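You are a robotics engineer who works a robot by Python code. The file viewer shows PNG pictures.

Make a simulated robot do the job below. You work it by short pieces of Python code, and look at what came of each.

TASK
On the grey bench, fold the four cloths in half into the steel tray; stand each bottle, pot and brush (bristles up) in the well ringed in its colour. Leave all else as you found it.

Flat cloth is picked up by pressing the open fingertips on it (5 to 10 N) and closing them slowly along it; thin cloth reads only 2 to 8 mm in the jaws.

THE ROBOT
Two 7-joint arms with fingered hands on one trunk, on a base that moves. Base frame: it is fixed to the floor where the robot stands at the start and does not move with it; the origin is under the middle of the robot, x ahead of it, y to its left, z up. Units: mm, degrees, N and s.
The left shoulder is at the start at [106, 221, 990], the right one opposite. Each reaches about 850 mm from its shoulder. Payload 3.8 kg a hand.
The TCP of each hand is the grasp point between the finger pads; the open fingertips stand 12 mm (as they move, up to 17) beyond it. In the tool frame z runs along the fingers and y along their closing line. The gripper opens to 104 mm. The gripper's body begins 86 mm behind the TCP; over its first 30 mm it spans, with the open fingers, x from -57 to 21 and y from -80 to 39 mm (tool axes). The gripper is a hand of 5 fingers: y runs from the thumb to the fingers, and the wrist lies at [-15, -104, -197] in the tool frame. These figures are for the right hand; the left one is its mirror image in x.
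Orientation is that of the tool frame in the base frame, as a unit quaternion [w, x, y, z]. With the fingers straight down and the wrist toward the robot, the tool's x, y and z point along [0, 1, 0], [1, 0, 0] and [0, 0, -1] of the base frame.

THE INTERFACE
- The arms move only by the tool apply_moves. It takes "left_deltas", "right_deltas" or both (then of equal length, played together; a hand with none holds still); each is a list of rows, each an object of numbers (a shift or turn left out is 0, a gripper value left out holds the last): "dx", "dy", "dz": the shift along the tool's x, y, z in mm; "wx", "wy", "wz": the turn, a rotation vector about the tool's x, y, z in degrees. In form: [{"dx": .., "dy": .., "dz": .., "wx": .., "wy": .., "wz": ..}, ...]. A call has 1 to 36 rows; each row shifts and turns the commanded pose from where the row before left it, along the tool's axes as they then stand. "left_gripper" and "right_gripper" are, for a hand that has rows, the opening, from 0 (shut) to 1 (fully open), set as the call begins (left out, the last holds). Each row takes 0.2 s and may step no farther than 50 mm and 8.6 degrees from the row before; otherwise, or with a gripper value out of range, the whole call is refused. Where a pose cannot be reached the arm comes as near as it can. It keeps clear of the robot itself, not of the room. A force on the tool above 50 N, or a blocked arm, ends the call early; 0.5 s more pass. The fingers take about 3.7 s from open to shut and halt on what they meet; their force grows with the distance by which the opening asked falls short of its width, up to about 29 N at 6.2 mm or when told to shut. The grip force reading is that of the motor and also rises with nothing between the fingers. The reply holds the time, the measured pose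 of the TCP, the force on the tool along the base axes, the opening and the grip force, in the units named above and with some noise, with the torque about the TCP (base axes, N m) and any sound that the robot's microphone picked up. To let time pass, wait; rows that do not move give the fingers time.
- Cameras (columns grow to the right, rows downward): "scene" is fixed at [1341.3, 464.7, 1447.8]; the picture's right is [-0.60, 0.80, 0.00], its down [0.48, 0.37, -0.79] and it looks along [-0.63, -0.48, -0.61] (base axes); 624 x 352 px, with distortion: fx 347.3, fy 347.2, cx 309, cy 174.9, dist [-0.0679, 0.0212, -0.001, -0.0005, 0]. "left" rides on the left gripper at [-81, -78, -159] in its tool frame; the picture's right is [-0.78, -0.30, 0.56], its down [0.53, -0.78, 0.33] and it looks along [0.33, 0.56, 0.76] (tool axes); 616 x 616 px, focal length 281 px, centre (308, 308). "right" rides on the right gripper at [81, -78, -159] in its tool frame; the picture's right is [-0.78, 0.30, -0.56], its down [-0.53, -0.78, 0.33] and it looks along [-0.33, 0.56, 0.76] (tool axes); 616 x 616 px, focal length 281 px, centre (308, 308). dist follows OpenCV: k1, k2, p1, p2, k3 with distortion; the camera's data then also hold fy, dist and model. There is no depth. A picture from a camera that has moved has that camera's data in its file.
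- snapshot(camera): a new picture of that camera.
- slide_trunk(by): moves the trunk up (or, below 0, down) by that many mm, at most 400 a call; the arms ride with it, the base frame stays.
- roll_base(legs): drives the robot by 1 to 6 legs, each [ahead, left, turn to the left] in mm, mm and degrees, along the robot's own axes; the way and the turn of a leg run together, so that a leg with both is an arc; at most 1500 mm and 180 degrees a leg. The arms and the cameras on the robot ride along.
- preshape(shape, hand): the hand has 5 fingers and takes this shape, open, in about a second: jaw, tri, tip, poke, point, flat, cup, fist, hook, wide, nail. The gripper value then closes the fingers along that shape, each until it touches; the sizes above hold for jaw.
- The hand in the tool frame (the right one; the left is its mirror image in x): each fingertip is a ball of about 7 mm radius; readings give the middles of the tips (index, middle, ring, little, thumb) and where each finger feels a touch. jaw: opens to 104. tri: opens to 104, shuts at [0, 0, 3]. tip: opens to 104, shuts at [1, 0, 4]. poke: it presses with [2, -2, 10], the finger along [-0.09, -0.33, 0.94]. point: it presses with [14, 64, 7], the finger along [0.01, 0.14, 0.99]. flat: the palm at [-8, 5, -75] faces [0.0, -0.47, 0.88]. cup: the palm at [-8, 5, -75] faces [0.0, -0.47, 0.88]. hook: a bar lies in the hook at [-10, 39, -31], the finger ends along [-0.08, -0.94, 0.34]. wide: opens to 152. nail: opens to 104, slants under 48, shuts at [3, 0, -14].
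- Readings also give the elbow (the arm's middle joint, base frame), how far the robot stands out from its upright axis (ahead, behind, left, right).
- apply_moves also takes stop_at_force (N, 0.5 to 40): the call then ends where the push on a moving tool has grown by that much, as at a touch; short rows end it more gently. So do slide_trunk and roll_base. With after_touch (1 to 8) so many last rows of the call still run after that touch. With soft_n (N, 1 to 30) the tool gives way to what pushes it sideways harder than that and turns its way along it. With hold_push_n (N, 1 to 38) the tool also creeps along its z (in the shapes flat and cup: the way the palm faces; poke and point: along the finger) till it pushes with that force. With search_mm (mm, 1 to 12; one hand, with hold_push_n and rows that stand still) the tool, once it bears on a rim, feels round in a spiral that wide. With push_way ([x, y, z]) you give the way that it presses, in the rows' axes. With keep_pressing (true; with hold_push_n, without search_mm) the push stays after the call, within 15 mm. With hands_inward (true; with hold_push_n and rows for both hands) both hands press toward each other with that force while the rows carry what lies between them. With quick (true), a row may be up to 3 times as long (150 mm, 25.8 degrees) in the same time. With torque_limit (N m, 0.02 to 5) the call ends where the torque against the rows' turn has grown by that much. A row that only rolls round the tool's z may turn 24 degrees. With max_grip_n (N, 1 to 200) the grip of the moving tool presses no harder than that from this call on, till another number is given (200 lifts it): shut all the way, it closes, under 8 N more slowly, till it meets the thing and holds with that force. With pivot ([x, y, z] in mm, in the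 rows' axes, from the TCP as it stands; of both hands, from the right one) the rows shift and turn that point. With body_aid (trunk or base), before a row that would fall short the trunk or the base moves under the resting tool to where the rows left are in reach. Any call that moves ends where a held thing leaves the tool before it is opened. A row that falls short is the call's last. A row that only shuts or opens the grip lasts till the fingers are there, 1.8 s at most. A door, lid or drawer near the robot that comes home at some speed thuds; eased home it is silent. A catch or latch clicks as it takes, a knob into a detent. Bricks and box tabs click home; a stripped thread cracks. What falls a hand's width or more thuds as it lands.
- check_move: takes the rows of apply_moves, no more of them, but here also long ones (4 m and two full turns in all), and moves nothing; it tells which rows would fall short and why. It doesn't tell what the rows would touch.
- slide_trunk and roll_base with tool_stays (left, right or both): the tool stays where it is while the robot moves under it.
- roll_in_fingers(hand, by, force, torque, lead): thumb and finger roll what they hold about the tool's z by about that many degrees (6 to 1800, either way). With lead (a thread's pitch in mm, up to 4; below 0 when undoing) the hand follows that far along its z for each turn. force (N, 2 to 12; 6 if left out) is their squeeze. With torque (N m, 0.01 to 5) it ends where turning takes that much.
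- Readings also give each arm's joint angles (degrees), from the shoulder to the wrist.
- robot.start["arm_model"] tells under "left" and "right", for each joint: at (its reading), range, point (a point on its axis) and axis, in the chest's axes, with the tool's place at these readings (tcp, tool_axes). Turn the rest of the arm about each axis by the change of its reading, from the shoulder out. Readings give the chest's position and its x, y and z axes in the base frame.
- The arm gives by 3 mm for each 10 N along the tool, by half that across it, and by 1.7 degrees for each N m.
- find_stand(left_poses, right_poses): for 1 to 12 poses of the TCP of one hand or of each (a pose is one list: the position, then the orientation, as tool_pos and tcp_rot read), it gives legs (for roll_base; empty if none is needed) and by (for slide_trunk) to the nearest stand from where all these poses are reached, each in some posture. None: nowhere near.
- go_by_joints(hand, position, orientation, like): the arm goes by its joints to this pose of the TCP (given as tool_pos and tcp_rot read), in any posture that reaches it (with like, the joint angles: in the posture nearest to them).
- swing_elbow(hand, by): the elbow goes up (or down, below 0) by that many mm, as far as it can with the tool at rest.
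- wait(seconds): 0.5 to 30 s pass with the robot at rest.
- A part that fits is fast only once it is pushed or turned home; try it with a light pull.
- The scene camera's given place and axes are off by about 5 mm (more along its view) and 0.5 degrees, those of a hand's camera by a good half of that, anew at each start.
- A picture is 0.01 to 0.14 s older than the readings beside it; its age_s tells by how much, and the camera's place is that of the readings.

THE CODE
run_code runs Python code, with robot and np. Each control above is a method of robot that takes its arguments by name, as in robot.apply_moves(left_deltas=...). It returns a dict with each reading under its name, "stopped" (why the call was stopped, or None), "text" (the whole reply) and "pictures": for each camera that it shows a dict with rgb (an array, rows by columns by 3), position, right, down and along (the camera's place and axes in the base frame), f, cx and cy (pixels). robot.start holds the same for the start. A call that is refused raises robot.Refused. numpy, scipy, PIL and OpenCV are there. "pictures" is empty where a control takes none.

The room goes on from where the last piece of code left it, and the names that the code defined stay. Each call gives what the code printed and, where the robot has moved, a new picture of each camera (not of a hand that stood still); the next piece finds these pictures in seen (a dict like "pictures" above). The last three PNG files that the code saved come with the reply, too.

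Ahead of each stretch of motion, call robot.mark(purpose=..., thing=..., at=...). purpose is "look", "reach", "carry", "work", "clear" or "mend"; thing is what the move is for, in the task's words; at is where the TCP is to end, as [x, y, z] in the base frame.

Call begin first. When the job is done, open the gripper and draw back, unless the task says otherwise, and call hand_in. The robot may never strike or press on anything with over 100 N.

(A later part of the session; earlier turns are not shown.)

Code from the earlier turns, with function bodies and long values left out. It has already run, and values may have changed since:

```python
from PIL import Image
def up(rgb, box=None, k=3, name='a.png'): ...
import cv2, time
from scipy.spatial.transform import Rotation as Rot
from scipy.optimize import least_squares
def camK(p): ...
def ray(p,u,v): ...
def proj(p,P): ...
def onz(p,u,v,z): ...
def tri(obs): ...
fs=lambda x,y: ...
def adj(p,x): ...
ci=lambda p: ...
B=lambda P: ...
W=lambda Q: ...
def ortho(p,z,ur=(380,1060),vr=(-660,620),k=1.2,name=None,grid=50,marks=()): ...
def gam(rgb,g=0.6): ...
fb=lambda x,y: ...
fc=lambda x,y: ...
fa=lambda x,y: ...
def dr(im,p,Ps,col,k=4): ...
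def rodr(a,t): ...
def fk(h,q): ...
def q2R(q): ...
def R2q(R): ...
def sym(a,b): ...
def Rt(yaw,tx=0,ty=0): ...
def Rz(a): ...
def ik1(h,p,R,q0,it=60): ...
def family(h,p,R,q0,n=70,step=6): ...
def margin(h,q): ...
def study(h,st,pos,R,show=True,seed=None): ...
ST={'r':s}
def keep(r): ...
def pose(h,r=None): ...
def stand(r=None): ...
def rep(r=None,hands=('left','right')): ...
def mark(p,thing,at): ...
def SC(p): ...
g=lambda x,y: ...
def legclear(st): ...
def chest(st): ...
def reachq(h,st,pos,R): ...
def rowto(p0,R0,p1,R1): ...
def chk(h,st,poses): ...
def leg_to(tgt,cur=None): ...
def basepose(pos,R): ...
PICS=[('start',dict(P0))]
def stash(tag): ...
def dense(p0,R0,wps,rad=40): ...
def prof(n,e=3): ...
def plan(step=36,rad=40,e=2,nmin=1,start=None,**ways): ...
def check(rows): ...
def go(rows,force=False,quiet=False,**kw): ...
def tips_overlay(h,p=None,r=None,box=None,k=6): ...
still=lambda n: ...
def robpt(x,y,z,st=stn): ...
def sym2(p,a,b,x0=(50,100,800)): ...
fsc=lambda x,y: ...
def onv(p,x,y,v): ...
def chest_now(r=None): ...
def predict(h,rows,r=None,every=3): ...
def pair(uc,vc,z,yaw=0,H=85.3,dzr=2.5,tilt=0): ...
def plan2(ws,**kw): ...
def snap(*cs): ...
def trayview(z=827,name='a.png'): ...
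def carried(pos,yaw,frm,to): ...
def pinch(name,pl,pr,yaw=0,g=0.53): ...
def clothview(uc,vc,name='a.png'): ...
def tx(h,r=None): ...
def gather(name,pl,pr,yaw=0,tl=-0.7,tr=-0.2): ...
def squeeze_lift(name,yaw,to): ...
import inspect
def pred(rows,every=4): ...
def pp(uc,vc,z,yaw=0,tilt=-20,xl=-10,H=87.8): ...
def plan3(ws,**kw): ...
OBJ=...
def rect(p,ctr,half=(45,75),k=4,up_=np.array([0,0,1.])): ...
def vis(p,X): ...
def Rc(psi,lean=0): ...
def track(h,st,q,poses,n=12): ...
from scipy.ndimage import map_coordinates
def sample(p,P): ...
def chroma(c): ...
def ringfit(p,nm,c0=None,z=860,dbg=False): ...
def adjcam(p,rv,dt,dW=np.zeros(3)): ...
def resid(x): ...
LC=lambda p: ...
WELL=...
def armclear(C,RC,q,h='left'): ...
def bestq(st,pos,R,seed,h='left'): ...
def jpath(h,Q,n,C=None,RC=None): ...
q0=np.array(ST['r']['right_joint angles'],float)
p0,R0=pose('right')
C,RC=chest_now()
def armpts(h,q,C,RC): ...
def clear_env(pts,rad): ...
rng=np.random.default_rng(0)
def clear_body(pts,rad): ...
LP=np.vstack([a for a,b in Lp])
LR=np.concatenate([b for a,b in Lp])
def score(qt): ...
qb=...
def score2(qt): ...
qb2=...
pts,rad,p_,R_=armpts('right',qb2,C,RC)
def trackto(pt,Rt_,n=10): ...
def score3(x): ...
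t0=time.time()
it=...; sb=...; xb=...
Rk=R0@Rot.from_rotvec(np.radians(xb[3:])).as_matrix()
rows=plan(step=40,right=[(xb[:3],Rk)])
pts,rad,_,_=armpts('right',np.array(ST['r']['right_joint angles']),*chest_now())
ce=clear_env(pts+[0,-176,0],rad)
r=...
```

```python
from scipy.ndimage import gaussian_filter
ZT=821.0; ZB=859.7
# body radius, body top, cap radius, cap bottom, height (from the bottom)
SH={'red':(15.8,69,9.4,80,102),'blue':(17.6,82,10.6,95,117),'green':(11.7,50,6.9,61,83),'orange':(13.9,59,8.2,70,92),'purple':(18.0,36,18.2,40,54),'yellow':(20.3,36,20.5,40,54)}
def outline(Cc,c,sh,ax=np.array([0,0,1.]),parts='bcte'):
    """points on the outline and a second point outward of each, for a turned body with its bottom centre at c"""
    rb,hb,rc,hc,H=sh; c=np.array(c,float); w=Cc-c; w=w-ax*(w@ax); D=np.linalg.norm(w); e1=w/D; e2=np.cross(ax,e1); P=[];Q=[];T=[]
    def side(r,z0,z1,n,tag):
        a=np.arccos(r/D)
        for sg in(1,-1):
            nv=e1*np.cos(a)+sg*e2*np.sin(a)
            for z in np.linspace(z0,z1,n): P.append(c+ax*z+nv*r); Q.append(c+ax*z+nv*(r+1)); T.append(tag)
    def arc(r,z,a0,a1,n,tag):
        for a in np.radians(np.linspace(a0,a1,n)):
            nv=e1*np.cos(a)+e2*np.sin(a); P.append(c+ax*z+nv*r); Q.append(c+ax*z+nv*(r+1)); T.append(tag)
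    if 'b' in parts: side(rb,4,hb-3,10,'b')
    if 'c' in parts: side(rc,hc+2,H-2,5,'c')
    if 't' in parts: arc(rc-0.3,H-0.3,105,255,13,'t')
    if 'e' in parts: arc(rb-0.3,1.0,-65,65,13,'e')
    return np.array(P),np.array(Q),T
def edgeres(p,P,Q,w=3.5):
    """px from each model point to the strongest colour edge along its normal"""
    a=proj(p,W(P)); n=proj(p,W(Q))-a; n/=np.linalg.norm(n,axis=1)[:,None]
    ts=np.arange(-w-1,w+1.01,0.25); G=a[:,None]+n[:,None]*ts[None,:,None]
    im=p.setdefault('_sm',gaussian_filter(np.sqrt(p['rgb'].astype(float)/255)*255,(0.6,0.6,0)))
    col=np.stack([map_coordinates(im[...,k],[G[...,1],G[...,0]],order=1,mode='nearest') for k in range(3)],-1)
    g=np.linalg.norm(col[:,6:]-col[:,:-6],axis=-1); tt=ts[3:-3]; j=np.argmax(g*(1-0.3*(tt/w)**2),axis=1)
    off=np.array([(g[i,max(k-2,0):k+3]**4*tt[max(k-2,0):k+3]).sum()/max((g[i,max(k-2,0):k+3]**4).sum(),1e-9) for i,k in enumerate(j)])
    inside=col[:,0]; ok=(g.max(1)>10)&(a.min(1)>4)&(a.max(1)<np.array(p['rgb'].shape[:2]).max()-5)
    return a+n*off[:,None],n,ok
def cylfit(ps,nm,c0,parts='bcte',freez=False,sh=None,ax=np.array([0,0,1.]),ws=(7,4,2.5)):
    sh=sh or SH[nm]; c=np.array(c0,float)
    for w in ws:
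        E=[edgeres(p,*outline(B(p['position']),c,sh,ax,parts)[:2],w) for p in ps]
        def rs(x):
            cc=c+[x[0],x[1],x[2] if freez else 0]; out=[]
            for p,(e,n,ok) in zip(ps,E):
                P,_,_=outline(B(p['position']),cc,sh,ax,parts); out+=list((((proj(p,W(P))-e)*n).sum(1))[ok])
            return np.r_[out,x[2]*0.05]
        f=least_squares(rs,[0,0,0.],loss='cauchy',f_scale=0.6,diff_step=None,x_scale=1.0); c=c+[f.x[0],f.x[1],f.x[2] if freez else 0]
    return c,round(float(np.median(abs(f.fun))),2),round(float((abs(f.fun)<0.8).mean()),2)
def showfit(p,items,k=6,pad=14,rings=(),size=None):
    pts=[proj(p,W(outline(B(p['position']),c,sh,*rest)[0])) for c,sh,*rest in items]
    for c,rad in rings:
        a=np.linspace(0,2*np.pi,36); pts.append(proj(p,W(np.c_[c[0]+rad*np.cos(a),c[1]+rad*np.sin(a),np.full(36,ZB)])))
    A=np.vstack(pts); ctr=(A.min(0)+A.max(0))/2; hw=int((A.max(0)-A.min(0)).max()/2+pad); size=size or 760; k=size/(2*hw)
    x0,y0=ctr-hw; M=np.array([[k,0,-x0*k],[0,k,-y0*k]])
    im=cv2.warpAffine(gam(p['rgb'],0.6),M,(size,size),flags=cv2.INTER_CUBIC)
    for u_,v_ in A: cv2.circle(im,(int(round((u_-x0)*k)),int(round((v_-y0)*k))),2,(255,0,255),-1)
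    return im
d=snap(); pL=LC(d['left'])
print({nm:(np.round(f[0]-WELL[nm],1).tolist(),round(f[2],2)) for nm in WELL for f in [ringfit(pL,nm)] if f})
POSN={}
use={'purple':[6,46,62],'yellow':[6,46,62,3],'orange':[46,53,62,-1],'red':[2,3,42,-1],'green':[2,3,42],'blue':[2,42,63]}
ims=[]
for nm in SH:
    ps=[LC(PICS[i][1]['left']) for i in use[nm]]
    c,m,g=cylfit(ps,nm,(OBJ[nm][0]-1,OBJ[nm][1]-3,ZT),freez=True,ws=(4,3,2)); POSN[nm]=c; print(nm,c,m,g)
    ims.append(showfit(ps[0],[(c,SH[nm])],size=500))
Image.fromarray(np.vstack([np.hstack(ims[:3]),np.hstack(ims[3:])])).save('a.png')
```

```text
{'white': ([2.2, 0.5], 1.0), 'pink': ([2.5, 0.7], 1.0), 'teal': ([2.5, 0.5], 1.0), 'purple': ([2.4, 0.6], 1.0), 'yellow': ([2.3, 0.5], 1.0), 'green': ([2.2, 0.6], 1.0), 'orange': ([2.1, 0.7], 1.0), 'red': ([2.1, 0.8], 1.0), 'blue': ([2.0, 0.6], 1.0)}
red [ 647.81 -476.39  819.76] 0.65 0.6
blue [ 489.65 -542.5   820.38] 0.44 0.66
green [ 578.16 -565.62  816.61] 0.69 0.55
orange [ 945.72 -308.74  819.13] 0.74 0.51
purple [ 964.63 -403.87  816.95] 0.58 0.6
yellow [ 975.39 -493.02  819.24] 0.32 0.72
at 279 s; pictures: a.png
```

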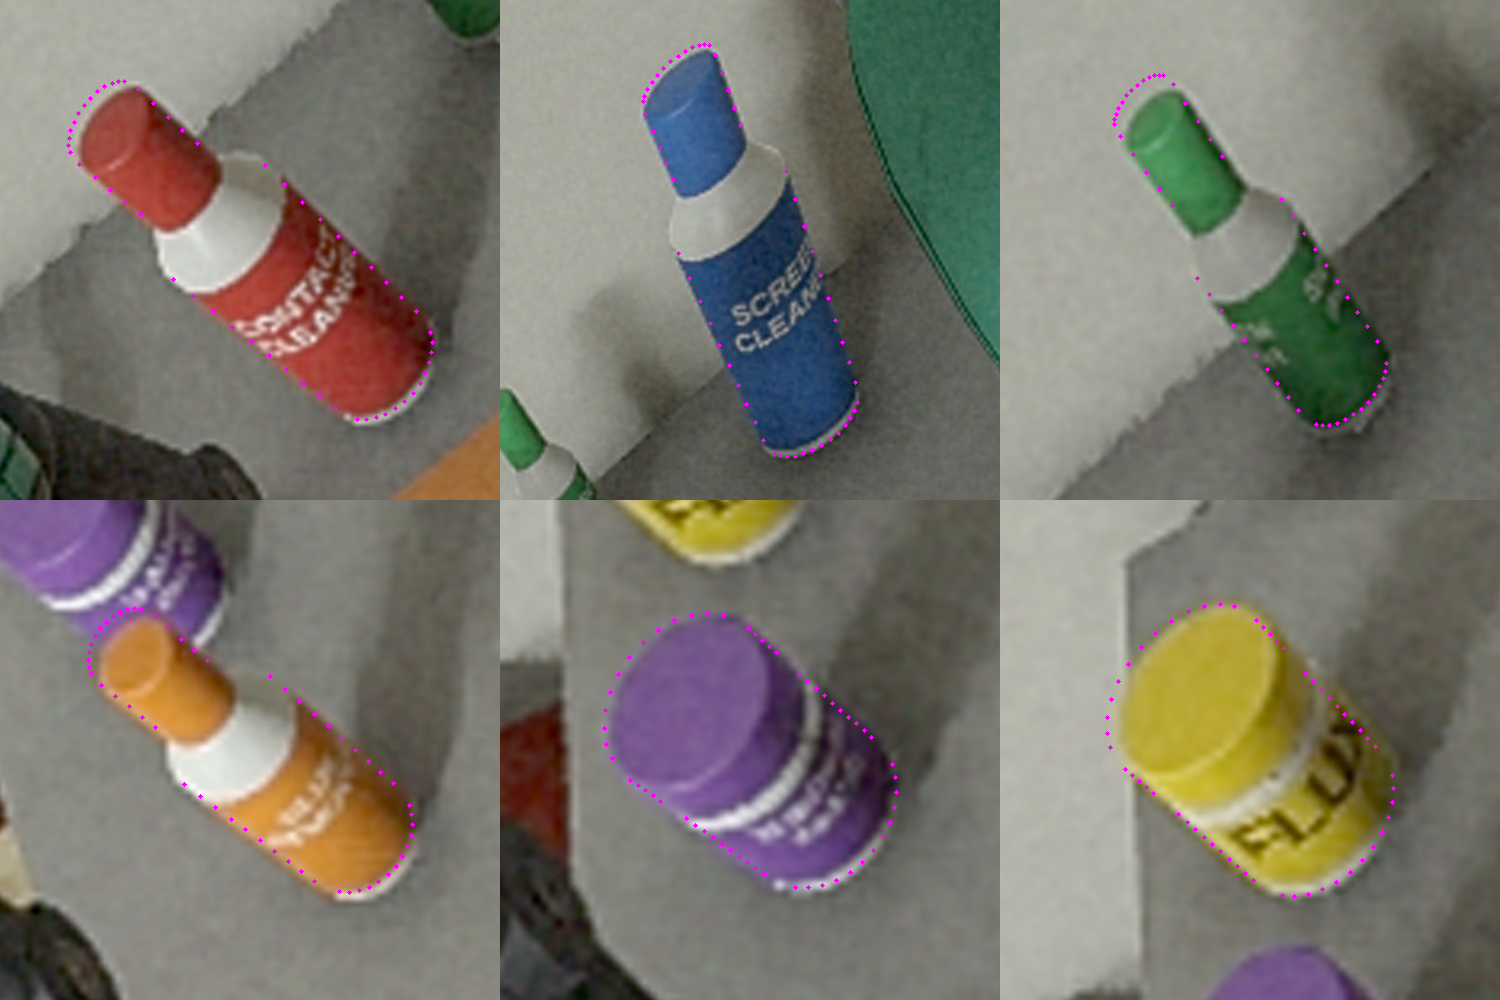

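```python
src=inspect.getsource(outline).replace("arc(rb-0.3,1.0,-65,65,13,'e')","arc(rb,3.0,-65,65,13,'e')"); exec(src)
SH={'red':(15.7,68,9.3,78,100.5),'blue':(17.4,81,10.5,94,116),'green':(11.6,48,6.9,59,81),'orange':(13.7,58,8.1,68,90.5),'purple':(17.9,35,18.0,39,53),'yellow':(20.2,35,20.3,39,53.5)}
OFF=np.array([2.2,0.6,0])
for nm in SH:
    ps=[LC(PICS[i][1]['left']) for i in use[nm] if i!=-1]
    c,m,g=cylfit(ps,nm,(OBJ[nm][0]-1,OBJ[nm][1]-3,ZT),ws=(3,2,2)); POSN[nm]=c+OFF; print(nm,c,m,g)
def tcp_for(c,R,z,oy=0.8): 
    """TCP that has the axis through c in the groove between index and middle finger"""
    p=np.array([c[0],c[1],0.])-R@[2.5,oy,0]; p[2]=z; return p
Ry=Rt(-35); hov=tcp_for(POSN['purple'],Ry,903)
rows=plan(step=34,rad=45,left=[((955,-300,968),Rt(-55)),(hov+[0,3,45],Rt(-37)),(hov,Ry)])
print(len(rows['left_deltas'])); pred(rows)
mark('reach','purple pot',hov-[0,0,33])
r=go(rows,left_gripper=0.58)
d=snap(); pL=LC(d['left'])
c,m,g=cylfit([pL],'purple',POSN['purple']); print(c,m,g,c-POSN['purple'])
cy,m,g=cylfit([pL],'yellow',POSN['yellow']); print(cy,m,g,cy-POSN['yellow'])
Image.fromarray(np.hstack([showfit(pL,[(c,SH['purple'])]),showfit(pL,[(cy,SH['yellow'])])])).save('a.png')
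```

```text
red [ 646.55 -472.73  821.  ] 0.55 0.61
blue [ 490.28 -539.85  821.  ] 0.42 0.82
green [ 578.16 -557.04  821.  ] 0.78 0.54
orange [ 944.13 -304.31  821.  ] 0.47 0.71
purple [ 963.05 -400.25  821.  ] 0.58 0.6
yellow [ 974.78 -492.1   821.  ] 0.51 0.72
13
left 0 [ 948.03 -136.87  952.17] [ 30  68  18  48  88 -99 -80] el [ 645.  -12. 1081.] wr [ 969.  -15. 1138.]
left 4 [ 952.25 -235.53  961.74] [ 24  63  17  71  79 -82 -42] el [ 636.  -15. 1054.] wr [ 929. -125. 1155.]
left 8 [ 959.12 -349.57  957.91] [ 42  57  -6  77  56 -75  -3] el [ 653.  -71. 1048.] wr [ 897. -264. 1155.]
left 12 [ 963.16 -401.24  903.  ] [ 46  49 -14  72  41 -70  12] el [ 649. -112. 1028.] wr [ 886. -329. 1100.]
t 282.2 stopped None stand [ 189.  -238.5  -50.9] chest [ 193.83 -240.05 1168.7 ]
  left [ 963.31 -399.71  903.7 ] yaw -35.2 z [-0.002, -0.001, -1.0] F [-0.16 -0.36  0.5 ] T [0.047, 0.083, -0.02] gap 58.0 gf 0.1
    q [ 46  47 -12  72  40 -71  10] el [ 647.84 -114.64 1024.1 ] tips [[-5.7, 36.3, 3.6], [11.5, 36.8, 4.4], [27.9, 36.7, 0.1], [41.8, 39.9, -11.7], [-0.3, -38.1, 3.7]]
   left joints allow a turn about the tool's z of [60.0, -90.0]
   stops so far 2, the hardest at 75 N
[ 973.26 -401.07  821.  ] 0.71 0.71 [ 8.01 -1.42  0.  ]
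[ 973.67 -492.19  821.  ] 0.76 0.53 [-3.31 -0.69  0.  ]
at 282 s; pictures: scene, left, a.png
```

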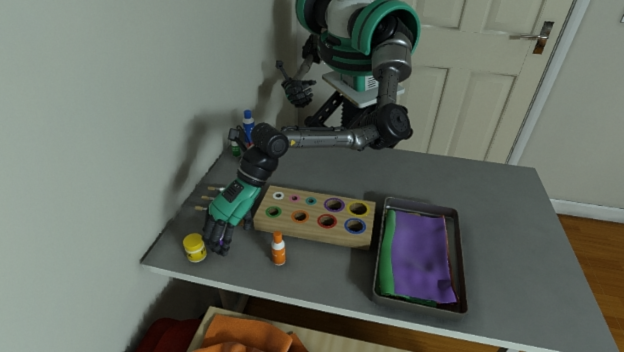

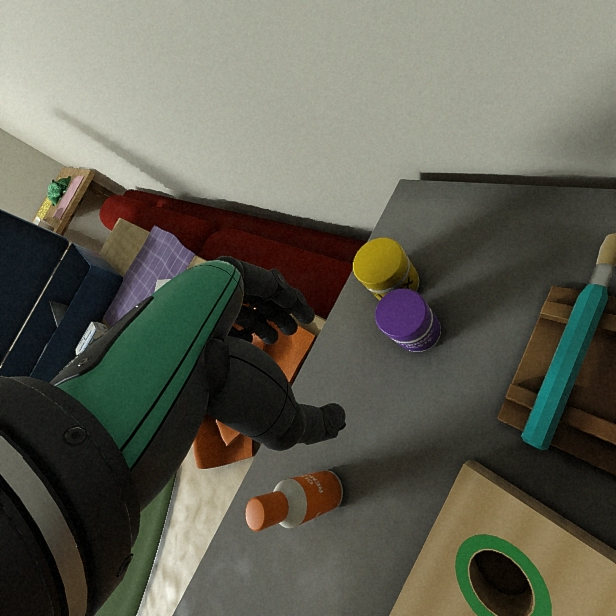

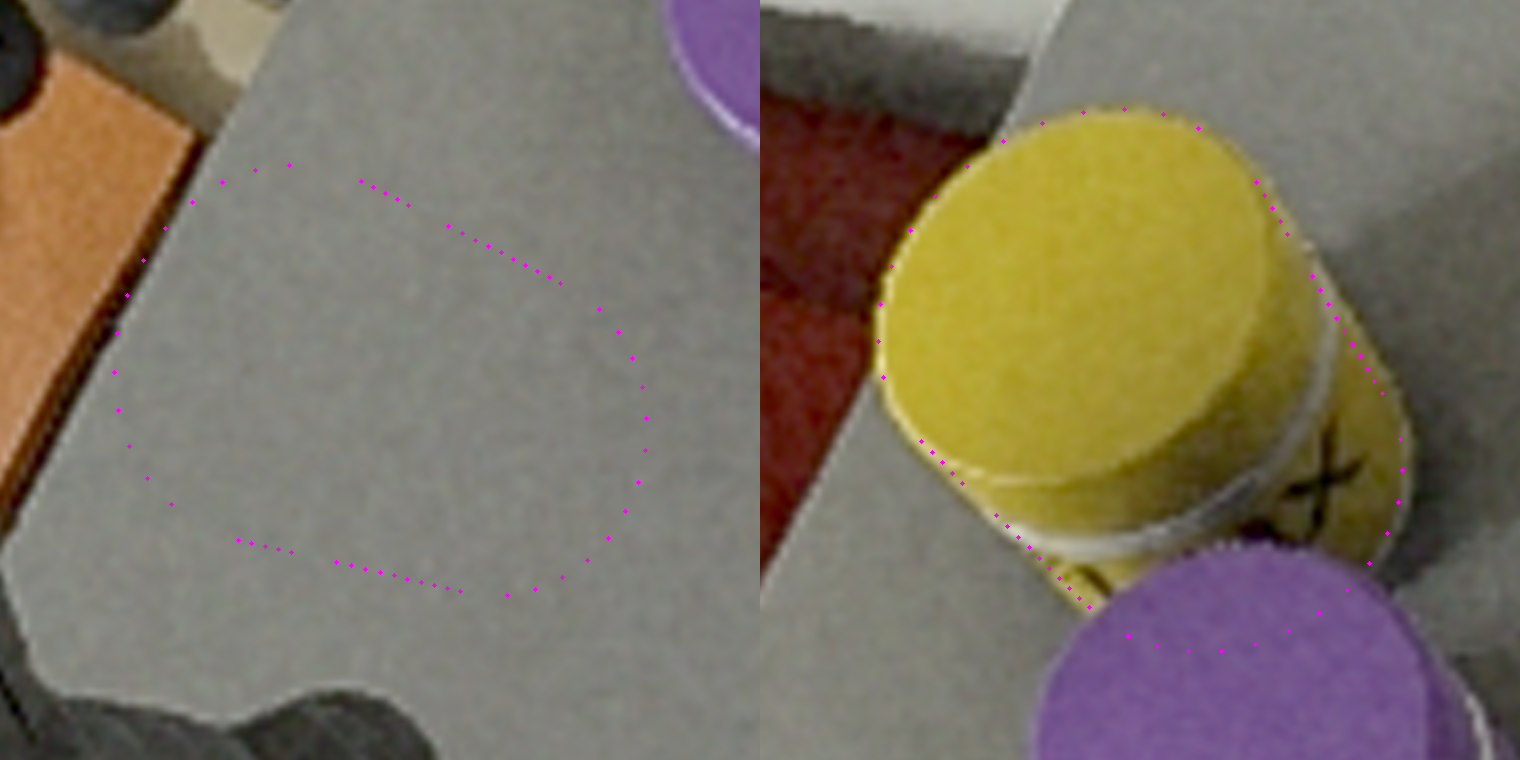

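```python
d=snap(); pL=LC(d['left'])
print('purple top',B(onz(pL,402,311,874)),'yellow top',B(onz(pL,378,260,874.5)),'orange top',B(onz(pL,255,514,911)))
print(r['text'][:1500])
up(gam(d['scene']['rgb'],0.7),(160,190,310,290),9,'a.png')
up(gam(d['left']['rgb'],0.7),(220,200,480,560),3.5,'b.png')
up(gam(d['right']['rgb'],0.6),(330,90,470,240),7,'c.png')
```

```text
purple top [ 934.5  -460.23  874.  ] yellow top [ 971.04 -491.91  874.5 ] orange top [ 943.25 -305.56  911.  ]
clock: 282.2
left_tool_pos: [1042.5, 30.3, 903.7]
left_tcp_rot: [0.0, 0.772, 0.636, -0.001]
left_ft_force: [0.0, -0.4, 0.5]
left_torque: [0.09, 0.03, 0.02]
left_finger_gap: 58.0
left_finger_force: 0.1
left_shape: jaw
left_fingertips: [[-5.7, 36.3, 3.6], [11.5, 36.8, 4.4], [27.9, 36.7, 0.1], [41.8, 39.9, -11.7], [-0.3, -38.1, 3.7]]
left_joint angles: [45.7, 47.4, -12.5, 71.8, 40.4, -70.9, 10.4]
left_elbow: [637.9, 161.0, 1024.1]
right_tool_pos: [488.1, -186.9, 986.3]
right_tcp_rot: [0.654, -0.39, -0.329, -0.558]
right_ft_force: [1.3, 2.1, 0.2]
right_torque: [0.15, -0.07, 0.03]
right_finger_gap: 17.1
right_finger_force: 0.0
right_shape: jaw
right_fingertips: [[5.9, 15.8, 3.9], [-11.1, 15.6, 4.2], [-27.9, 16.0, 0.3], [-43.0, 20.1, -12.0], [-0.2, -16.9, 3.5]]
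right_joint angles: [-14.6, 38.7, -36.1, 129.4, 139.7, -34.7, -6.0]
right_elbow: [76.0, -476.1, 932.9]
left joints allow a turn about the tool's z of: [60.0, -90.0]
trunk travel left (down, up): [-241.0, 215.0]
robot x, y, heading: [270.2, -140.1, -26.7]
stands out: [680.0, 350.0, 570.0, 460.0]
chest position: [275.2, -139.5, 1168.7]
chest axes: [[0.8858, -0.4476, -0.1227], [0.451, 0.8925, -0.0001], [0.1095, -0.0553, 0.9924]]
stops so far: 2, the hardest at 75 N
at 282 s; pictures: a.png, b.png, c.png
```

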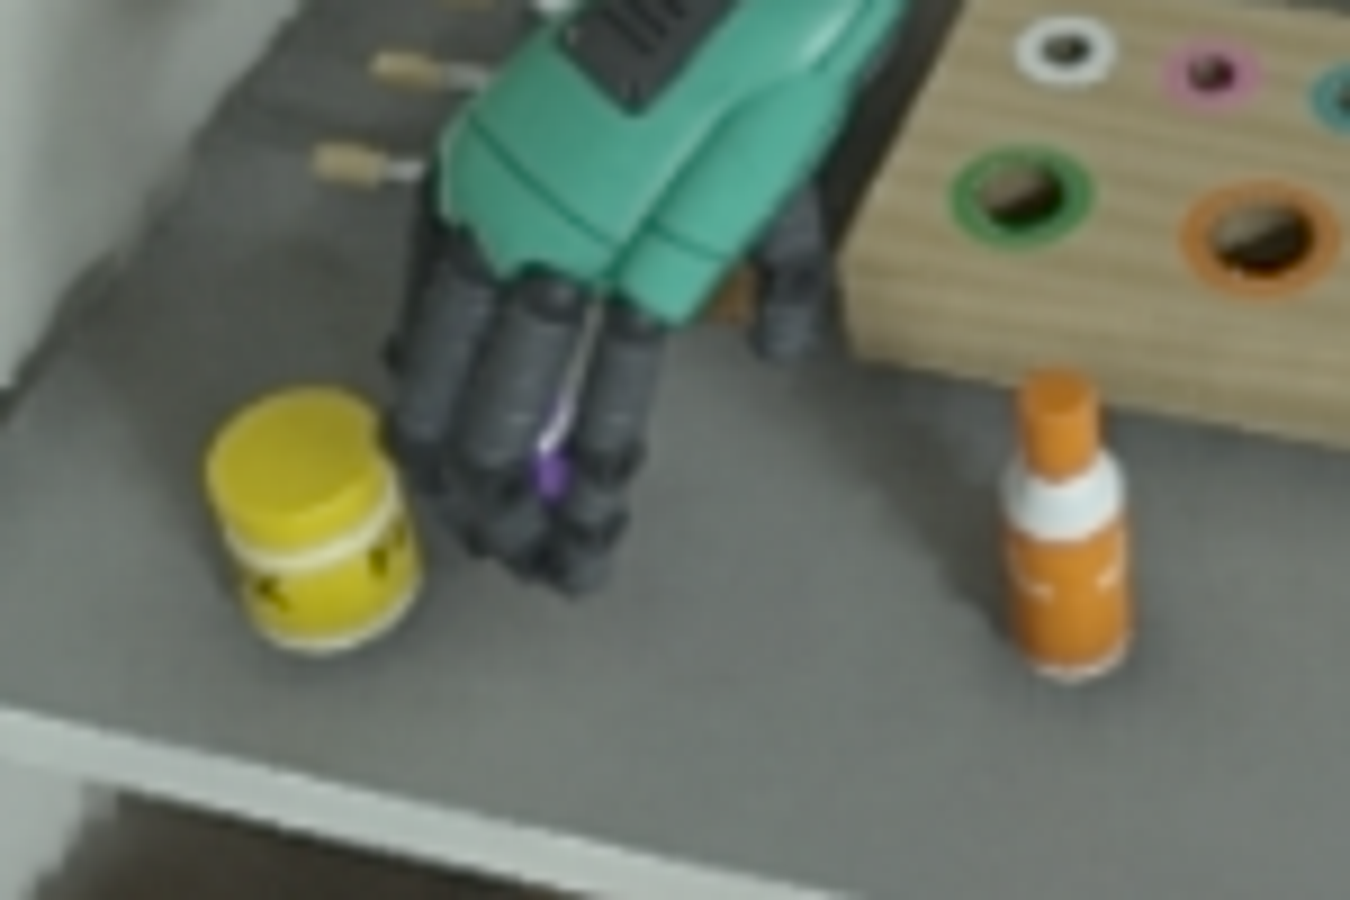

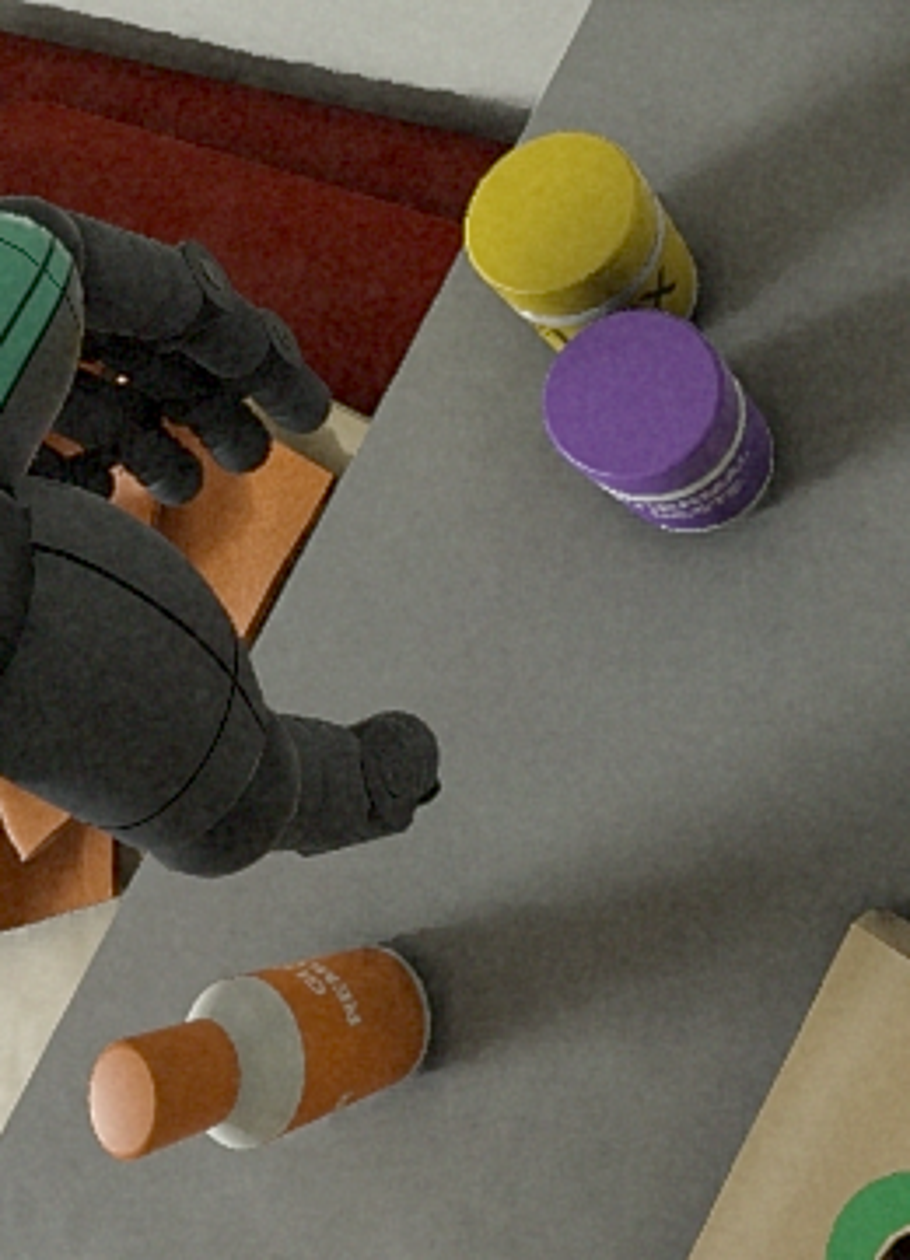

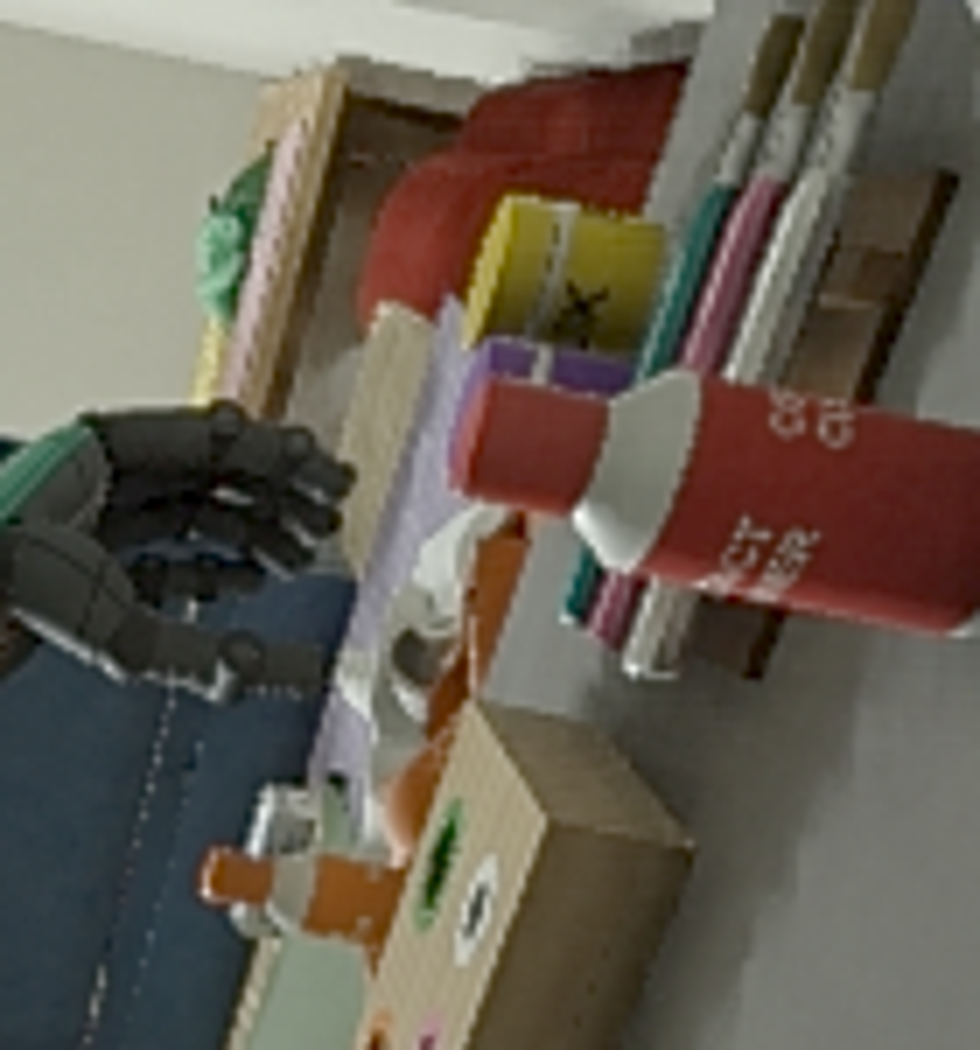

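```python
for parts,fz in (('bcte',False),('ct',False),('be',False),('bcte',True)):
    print(parts,fz,cylfit([pL],'purple',(934.5,-460.2,ZT),parts=parts,freez=fz,ws=(3,2,2)),cylfit([pL],'yellow',(972,-492,ZT),parts=parts,freez=fz,ws=(3,2,2)),cylfit([pL],'orange',(944,-305,ZT),parts=parts,freez=fz,ws=(3,2,2)))
print(ringfit(pL,'green'))
c=cylfit([pL],'purple',(934.5,-460.2,ZT),ws=(3,2,2))[0]; co=cylfit([pL],'orange',(944,-305,ZT),ws=(3,2,2))[0]
Image.fromarray(np.hstack([showfit(pL,[(c,SH['purple'])]),showfit(pL,[(co,SH['orange'])])])).save('a.png')
# the left camera's housing seen from the scene camera
i=50; sc=SC(PICS[i][1]['scene']); pc=PICS[i][1]['left']; uv=proj(sc,np.array(pc['position']))[0]; print(uv,(np.array(pc['position'])-sc['position'])@sc['along'])
im=cv2.resize(gam(sc['rgb'],0.6)[int(uv[1])-25:int(uv[1])+25,int(uv[0])-25:int(uv[0])+25],None,fx=14,fy=14,interpolation=cv2.INTER_CUBIC)
Cc=B(pc['position'])
for dvec,col in (((0,0,0),(255,0,0)),((-20,0,0),(0,255,0)),((0,20,0),(0,0,255)),((0,0,20),(255,255,0))):
    w_=(proj(sc,W(Cc+dvec))[0]-[int(uv[0])-25,int(uv[1])-25]+0.5)*14; cv2.circle(im,(int(w_[0]),int(w_[1])),5,col,-1)
Image.fromarray(im).save('b.png')
```

```text
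bcte False (array([ 936.39, -459.97,  821.  ]), 0.44, 0.77) (array([ 973.37, -492.03,  821.  ]), 0.93, 0.46) (array([ 943.47, -305.65,  821.  ]), 0.48, 0.79)
ct False (array([ 936.56, -459.8 ,  821.  ]), 0.39, 0.75) (array([ 973.82, -491.86,  821.  ]), 0.26, 0.92) (array([ 943.69, -305.55,  821.  ]), 0.27, 0.79)
be False (array([ 936.1 , -460.15,  821.  ]), 0.39, 0.62) (array([ 972.67, -493.3 ,  821.  ]), 0.21, 0.92) (array([ 942.83, -306.67,  821.  ]), 0.22, 0.91)
bcte True (array([ 936.55, -460.04,  820.62]), 0.4, 0.72) (array([ 969.78, -489.8 ,  826.46]), 0.27, 0.69) (array([ 941.79, -308.03,  824.08]), 0.22, 0.91)
(array([ 832.36, -351.79]), np.float64(19.541417300514482), 0.6527777777777778, 0.0620645672083595)
[471.48 187.86] 655.3352519197539
at 282 s; pictures: a.png, b.png
```

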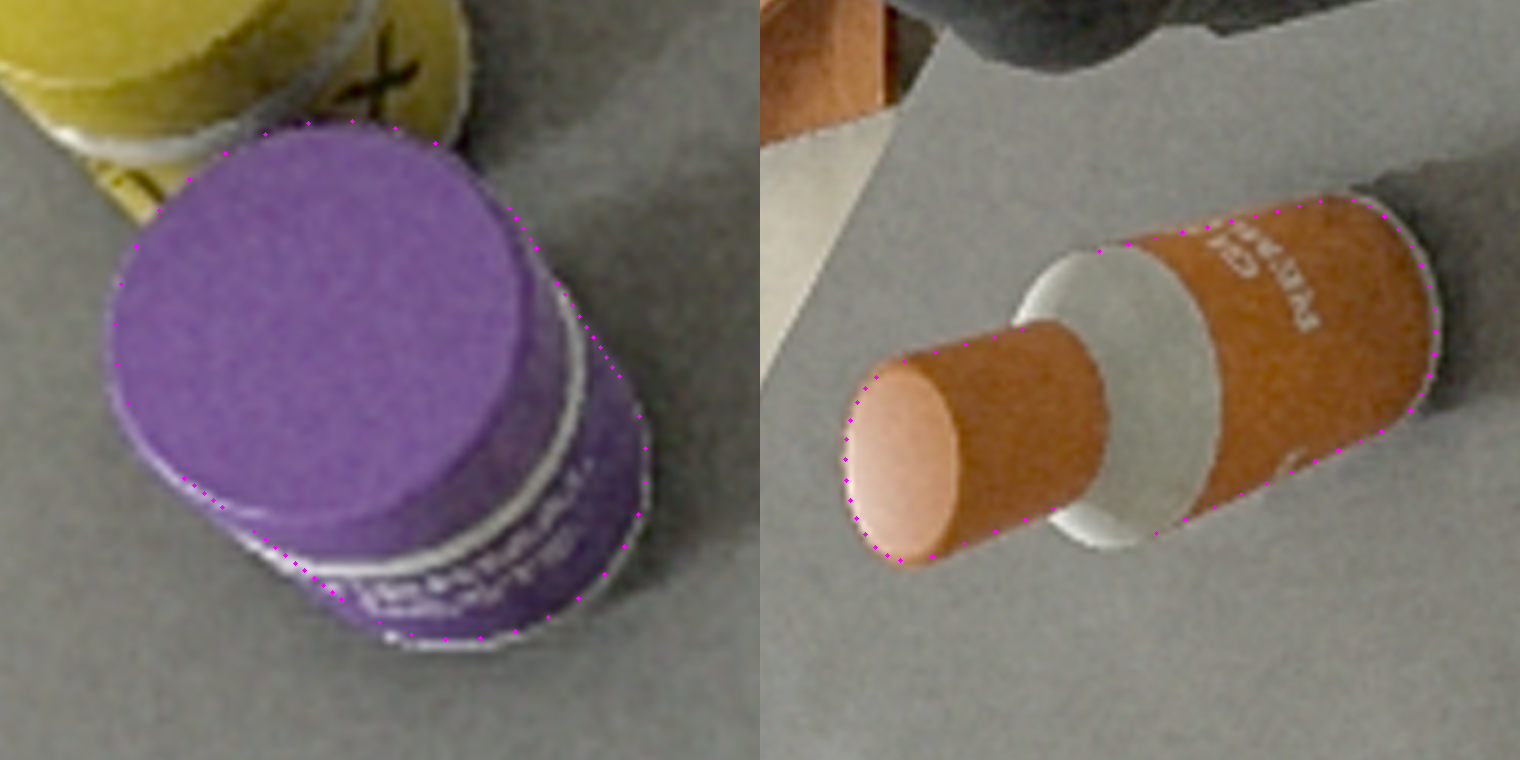

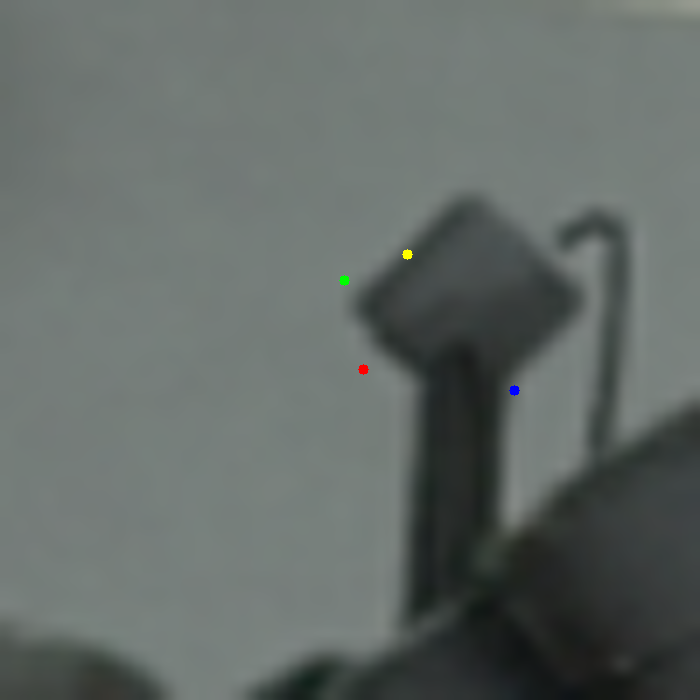

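```python
import inspect
d=snap(); rep()
from PIL import Image
Image.fromarray(cv2.resize(gam(d['scene']['rgb'],0.8),None,fx=2,fy=2,interpolation=cv2.INTER_CUBIC)).save('sc.png')
Image.fromarray(cv2.resize(gam(d['left']['rgb'],0.7),None,fx=1.6,fy=1.6,interpolation=cv2.INTER_CUBIC)).save('l.png')
Image.fromarray(cv2.resize(gam(d['right']['rgb'],0.7),None,fx=1.6,fy=1.6,interpolation=cv2.INTER_CUBIC)).save('r.png')
pl=LC(d['left'])
for nm,c0 in (('purple',(936.4,-460,821)),('yellow',(973.5,-492,821)),('orange',(943.5,-305.6,821))):
    try: print(nm,cylfit([pl],nm,c0,ws=(3,2,2)))
    except Exception as e: print(nm,e)
```

```text
t 282.2 stopped None stand [ 189.  -238.5  -50.9] chest [ 193.83 -240.05 1168.7 ]
  left [ 963.31 -399.71  903.7 ] yaw -35.2 z [-0.002, -0.001, -1.0] F [-0.16 -0.36  0.5 ] T [0.047, 0.083, -0.02] gap 58.0 gf 0.1
    q [ 46  47 -12  72  40 -71  10] el [ 647.84 -114.64 1024.1 ] tips [[-5.7, 36.3, 3.6], [11.5, 36.8, 4.4], [27.9, 36.7, 0.1], [41.8, 39.9, -11.7], [-0.3, -38.1, 3.7]]
  right [ 368.59 -370.56  986.3 ] yaw -20.0 z [0.364, 0.799, 0.479] F [2.05 1.38 0.2 ] T [0.083, 0.139, -0.046] gap 17.1 gf 0.0
    q [-15  39 -36 129 140 -35  -6] el [-125.84 -465.41  932.9 ] tips [[5.9, 15.8, 3.9], [-11.1, 15.6, 4.2], [-27.9, 16.0, 0.3], [-43.0, 20.1, -12.0], [-0.2, -16.9, 3.5]]
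   left joints allow a turn about the tool's z of [60.0, -90.0]
   stops so far 2, the hardest at 75 N
purple (array([ 936.75, -459.71,  821.  ]), 0.75, 0.53)
yellow (array([ 973.61, -492.01,  821.  ]), 0.75, 0.52)
orange (array([ 942.96, -306.45,  821.  ]), 0.5, 0.74)
at 282 s; pictures: sc.png, l.png, r.png
```

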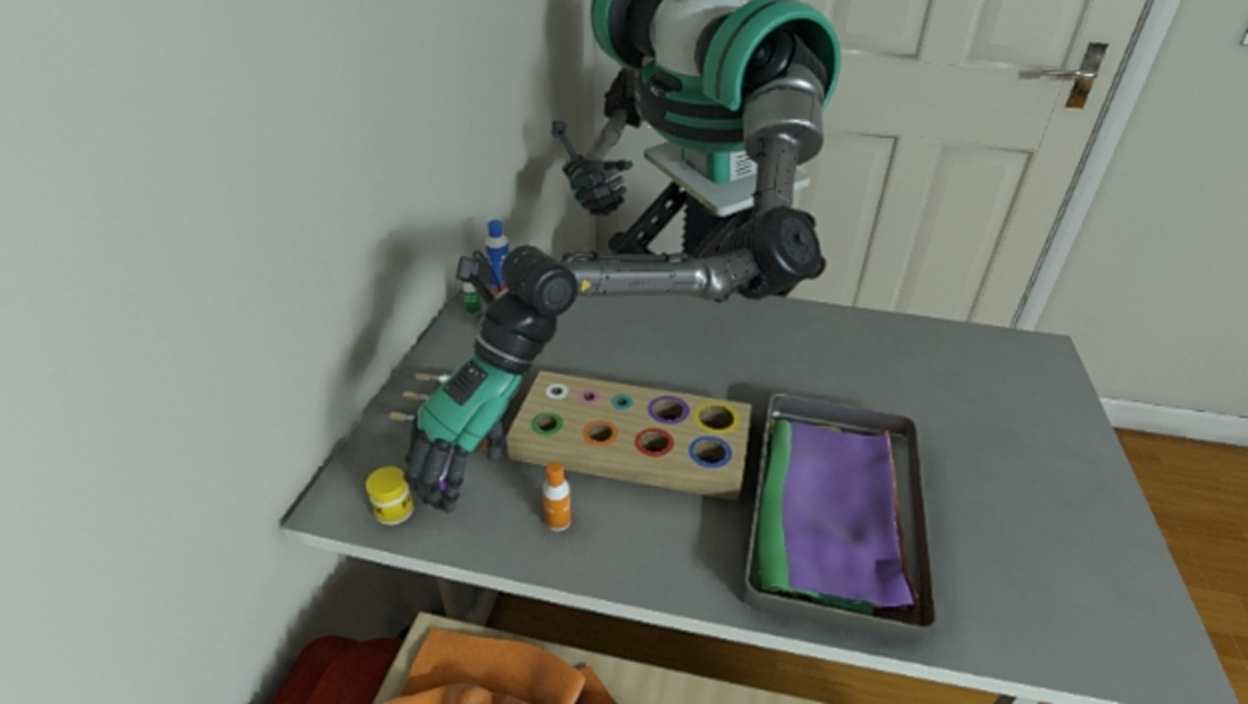

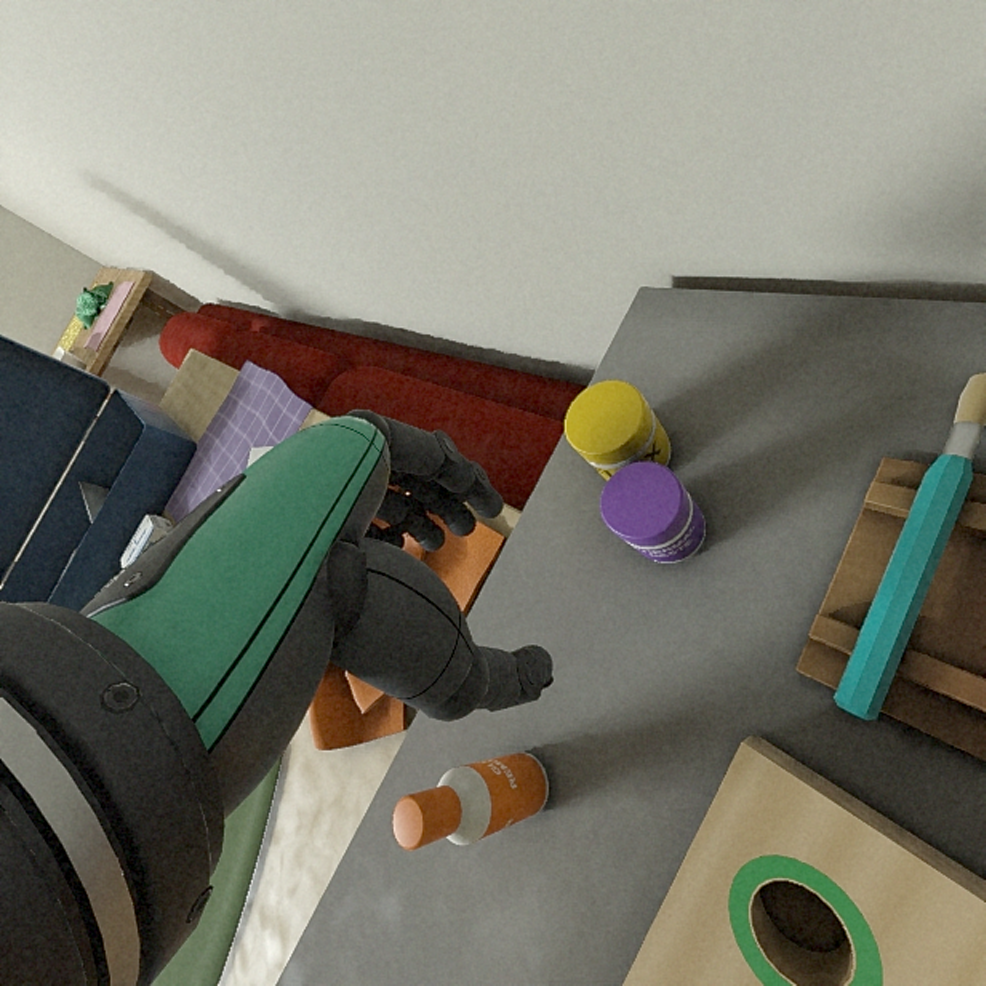

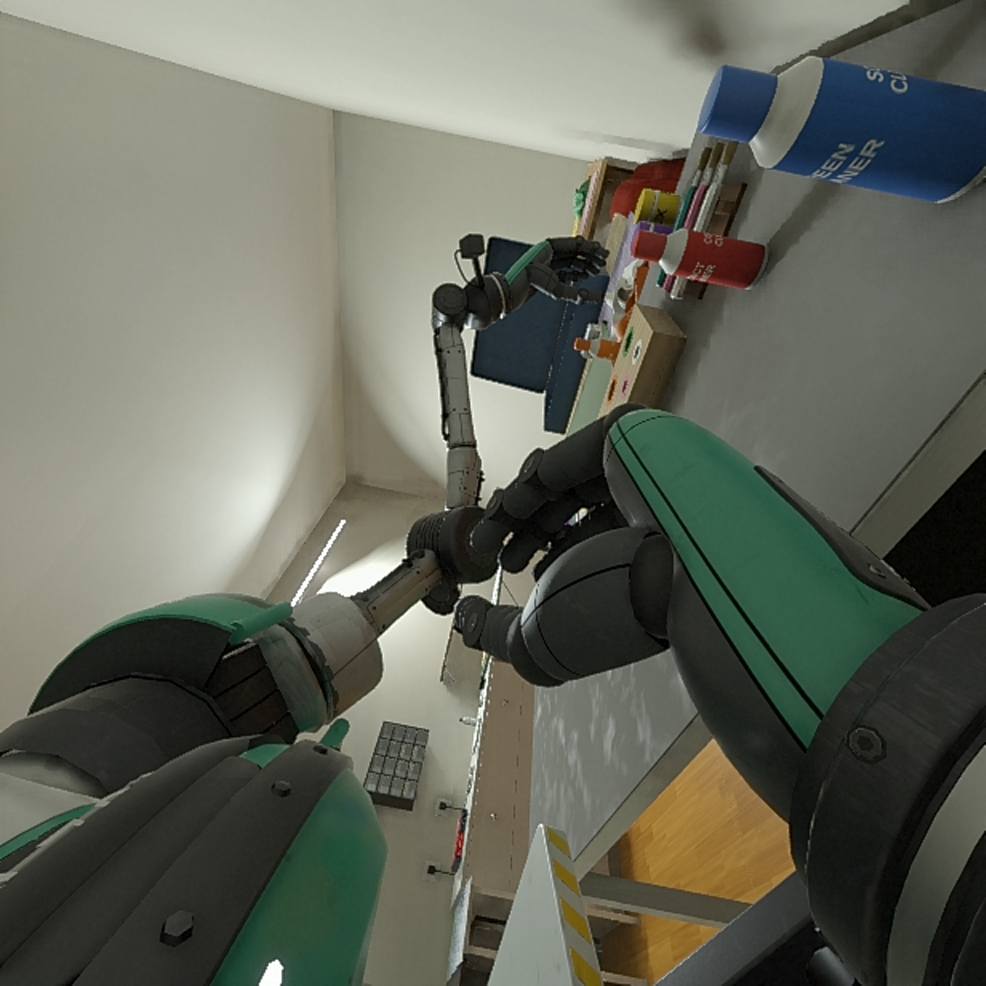

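```python
POSN['purple']=np.array([936.7,-459.7,821.]); POSN['yellow']=np.array([973.6,-492.,821.]); POSN['orange']=np.array([943.2,-306.1,821.])
Rp=Rt(20,0,-4)
def tcp_at(c,R,z,oy=0.8,ox=2.5):
    """TCP at height z with the thing's (vertical) axis through the tool point (ox,oy,3.5)"""
    o=R@[ox,oy,3.5]; return np.array([c[0]-o[0],c[1]-o[1],z])
g=tcp_at(POSN['purple'],Rp,870.5)
rows=plan(step=30,rad=15,left=[(g+[6,12,32],Rt(12,0,-3)),(g+[0,0,22],Rp)])
print(g,len(rows['left_deltas']),check(rows)); o=pred(rows,every=2)
print('camera',g+Rp@[-81,-78,-159])
```

```text
[ 936.72 -462.09  870.5 ] 12 every row is in reach
left 0 [ 962.5  -401.67  903.65] [ 46  47 -13  72  39 -71  13] el [ 647. -116. 1023.] wr [ 884. -331. 1101.]
left 2 [ 958.49 -411.5   903.42] [ 46  45 -14  74  31 -74  25] el [ 645. -126. 1019.] wr [ 870. -352. 1100.]
left 4 [ 953.67 -423.29  903.14] [ 48  42 -16  74  23 -78  38] el [ 643. -143. 1015.] wr [ 856. -380. 1099.]
left 6 [ 948.85 -435.09  902.86] [ 51  38 -18  72  15 -83  49] el [ 641. -165. 1014.] wr [ 845. -409. 1099.]
left 8 [ 944.03 -446.88  902.58] [ 54  34 -20  69   8 -88  60] el [ 637. -190. 1017.] wr [ 837. -439. 1099.]
left 10 [ 938.09 -459.34  894.79] [ 57  30 -22  64   3 -91  69] el [ 632. -212. 1018.] wr [ 830. -465. 1091.]
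left 11 [ 936.72 -462.09  892.5 ] [ 57  29 -22  63   2 -91  71] el [ 631. -217. 1019.] wr [ 829. -471. 1088.]
camera [ 887.26 -554.27 1034.76]
at 282 s; pictures: scene
```

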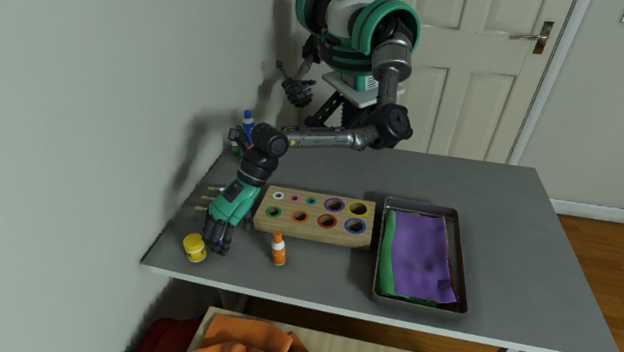

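```python
print([j['range'] for j in robot.start['arm_model']['left']['joints']] if 'joints' in robot.start['arm_model']['left'] else robot.start['arm_model']['left'])
print(check(plan(step=30,rad=15,left=[(g+[6,12,32],Rt(12,0,-3)),(g+[0,0,22],Rp),(g,Rp)])))
mark('reach','purple pot',g)
r=go(rows,left_gripper=51/104)
d=snap('left'); pl=LC(d['left'])
cp=cylfit([pl],'purple',POSN['purple'],ws=(3,2,2)); cy=cylfit([pl],'yellow',POSN['yellow'],ws=(3,2,2)); print(cp,cy)
Image.fromarray(showfit(pl,[(cp[0],SH['purple']),(cy[0],SH['yellow'])],pad=40)).save('a.png')
```

```text
{'at': [142.98, 52.02, -80.21, 122.65, 91.96, -96.99, 70.12], 'range': [[-66.0, 170.0], [-23.0, 147.0], [-147.0, 147.0], [2.0, 144.0], [-164.0, 164.0], [-115.0, 115.0], [-172.0, 172.0]], 'point': [[39.6, 152.1, 0.2], [39.6, 221.1, 0.2], [72.1, 290.2, 43.2], [157.6, 433.3, 165.1], [180.5, 345.1, 224.9], [198.2, 136.4, 301.4], [244.1, 136.3, 271.1]], 'axis': [[0.0, -1.0, 0.0], [-0.7986, 0.0, 0.6019], [-0.3704, -0.7882, -0.4915], [0.8676, -0.1047, -0.486], [-0.0794, 0.9359, -0.3433], [-0.5202, -0.3327, -0.7866], [-0.8344, 0.0013, 0.5512]], 'slides': [False, False, False, False, False, False, False], 'tcp': [362.5, 121.3, 150.4], 'tool_axes': [[0.0054, 1.0, 0.0058], [0.9423, -0.0071, 0.3346], [0.3346, 0.0037, -0.9423]]}
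every row is in reach
t 285.5 stopped None stand [ 189.  -238.5  -50.9] chest [ 193.88 -240.18 1168.7 ]
  left [ 936.59 -462.8   892.4 ] yaw 20.4 z [0.03, -0.067, -0.997] F [-0.17 -0.14  0.6 ] T [-0.001, 0.028, -0.01] gap 50.2 gf 0.0
    q [ 57  29 -21  63   1 -91  71] el [ 628.5  -218.65 1017.  ] tips [[-5.7, 32.1, 4.3], [10.4, 31.5, 4.8], [27.3, 34.1, -0.3], [42.7, 34.8, -11.9], [0.1, -33.4, 3.1]]
   left joints allow a turn about the tool's z of [120.0, -30.0]
   stops so far 2, the hardest at 75 N
(array([ 935.47, -465.45,  821.  ]), 0.54, 0.72) (array([ 974.08, -493.85,  821.  ]), 0.7, 0.56)
at 286 s; pictures: scene, left, a.png
```

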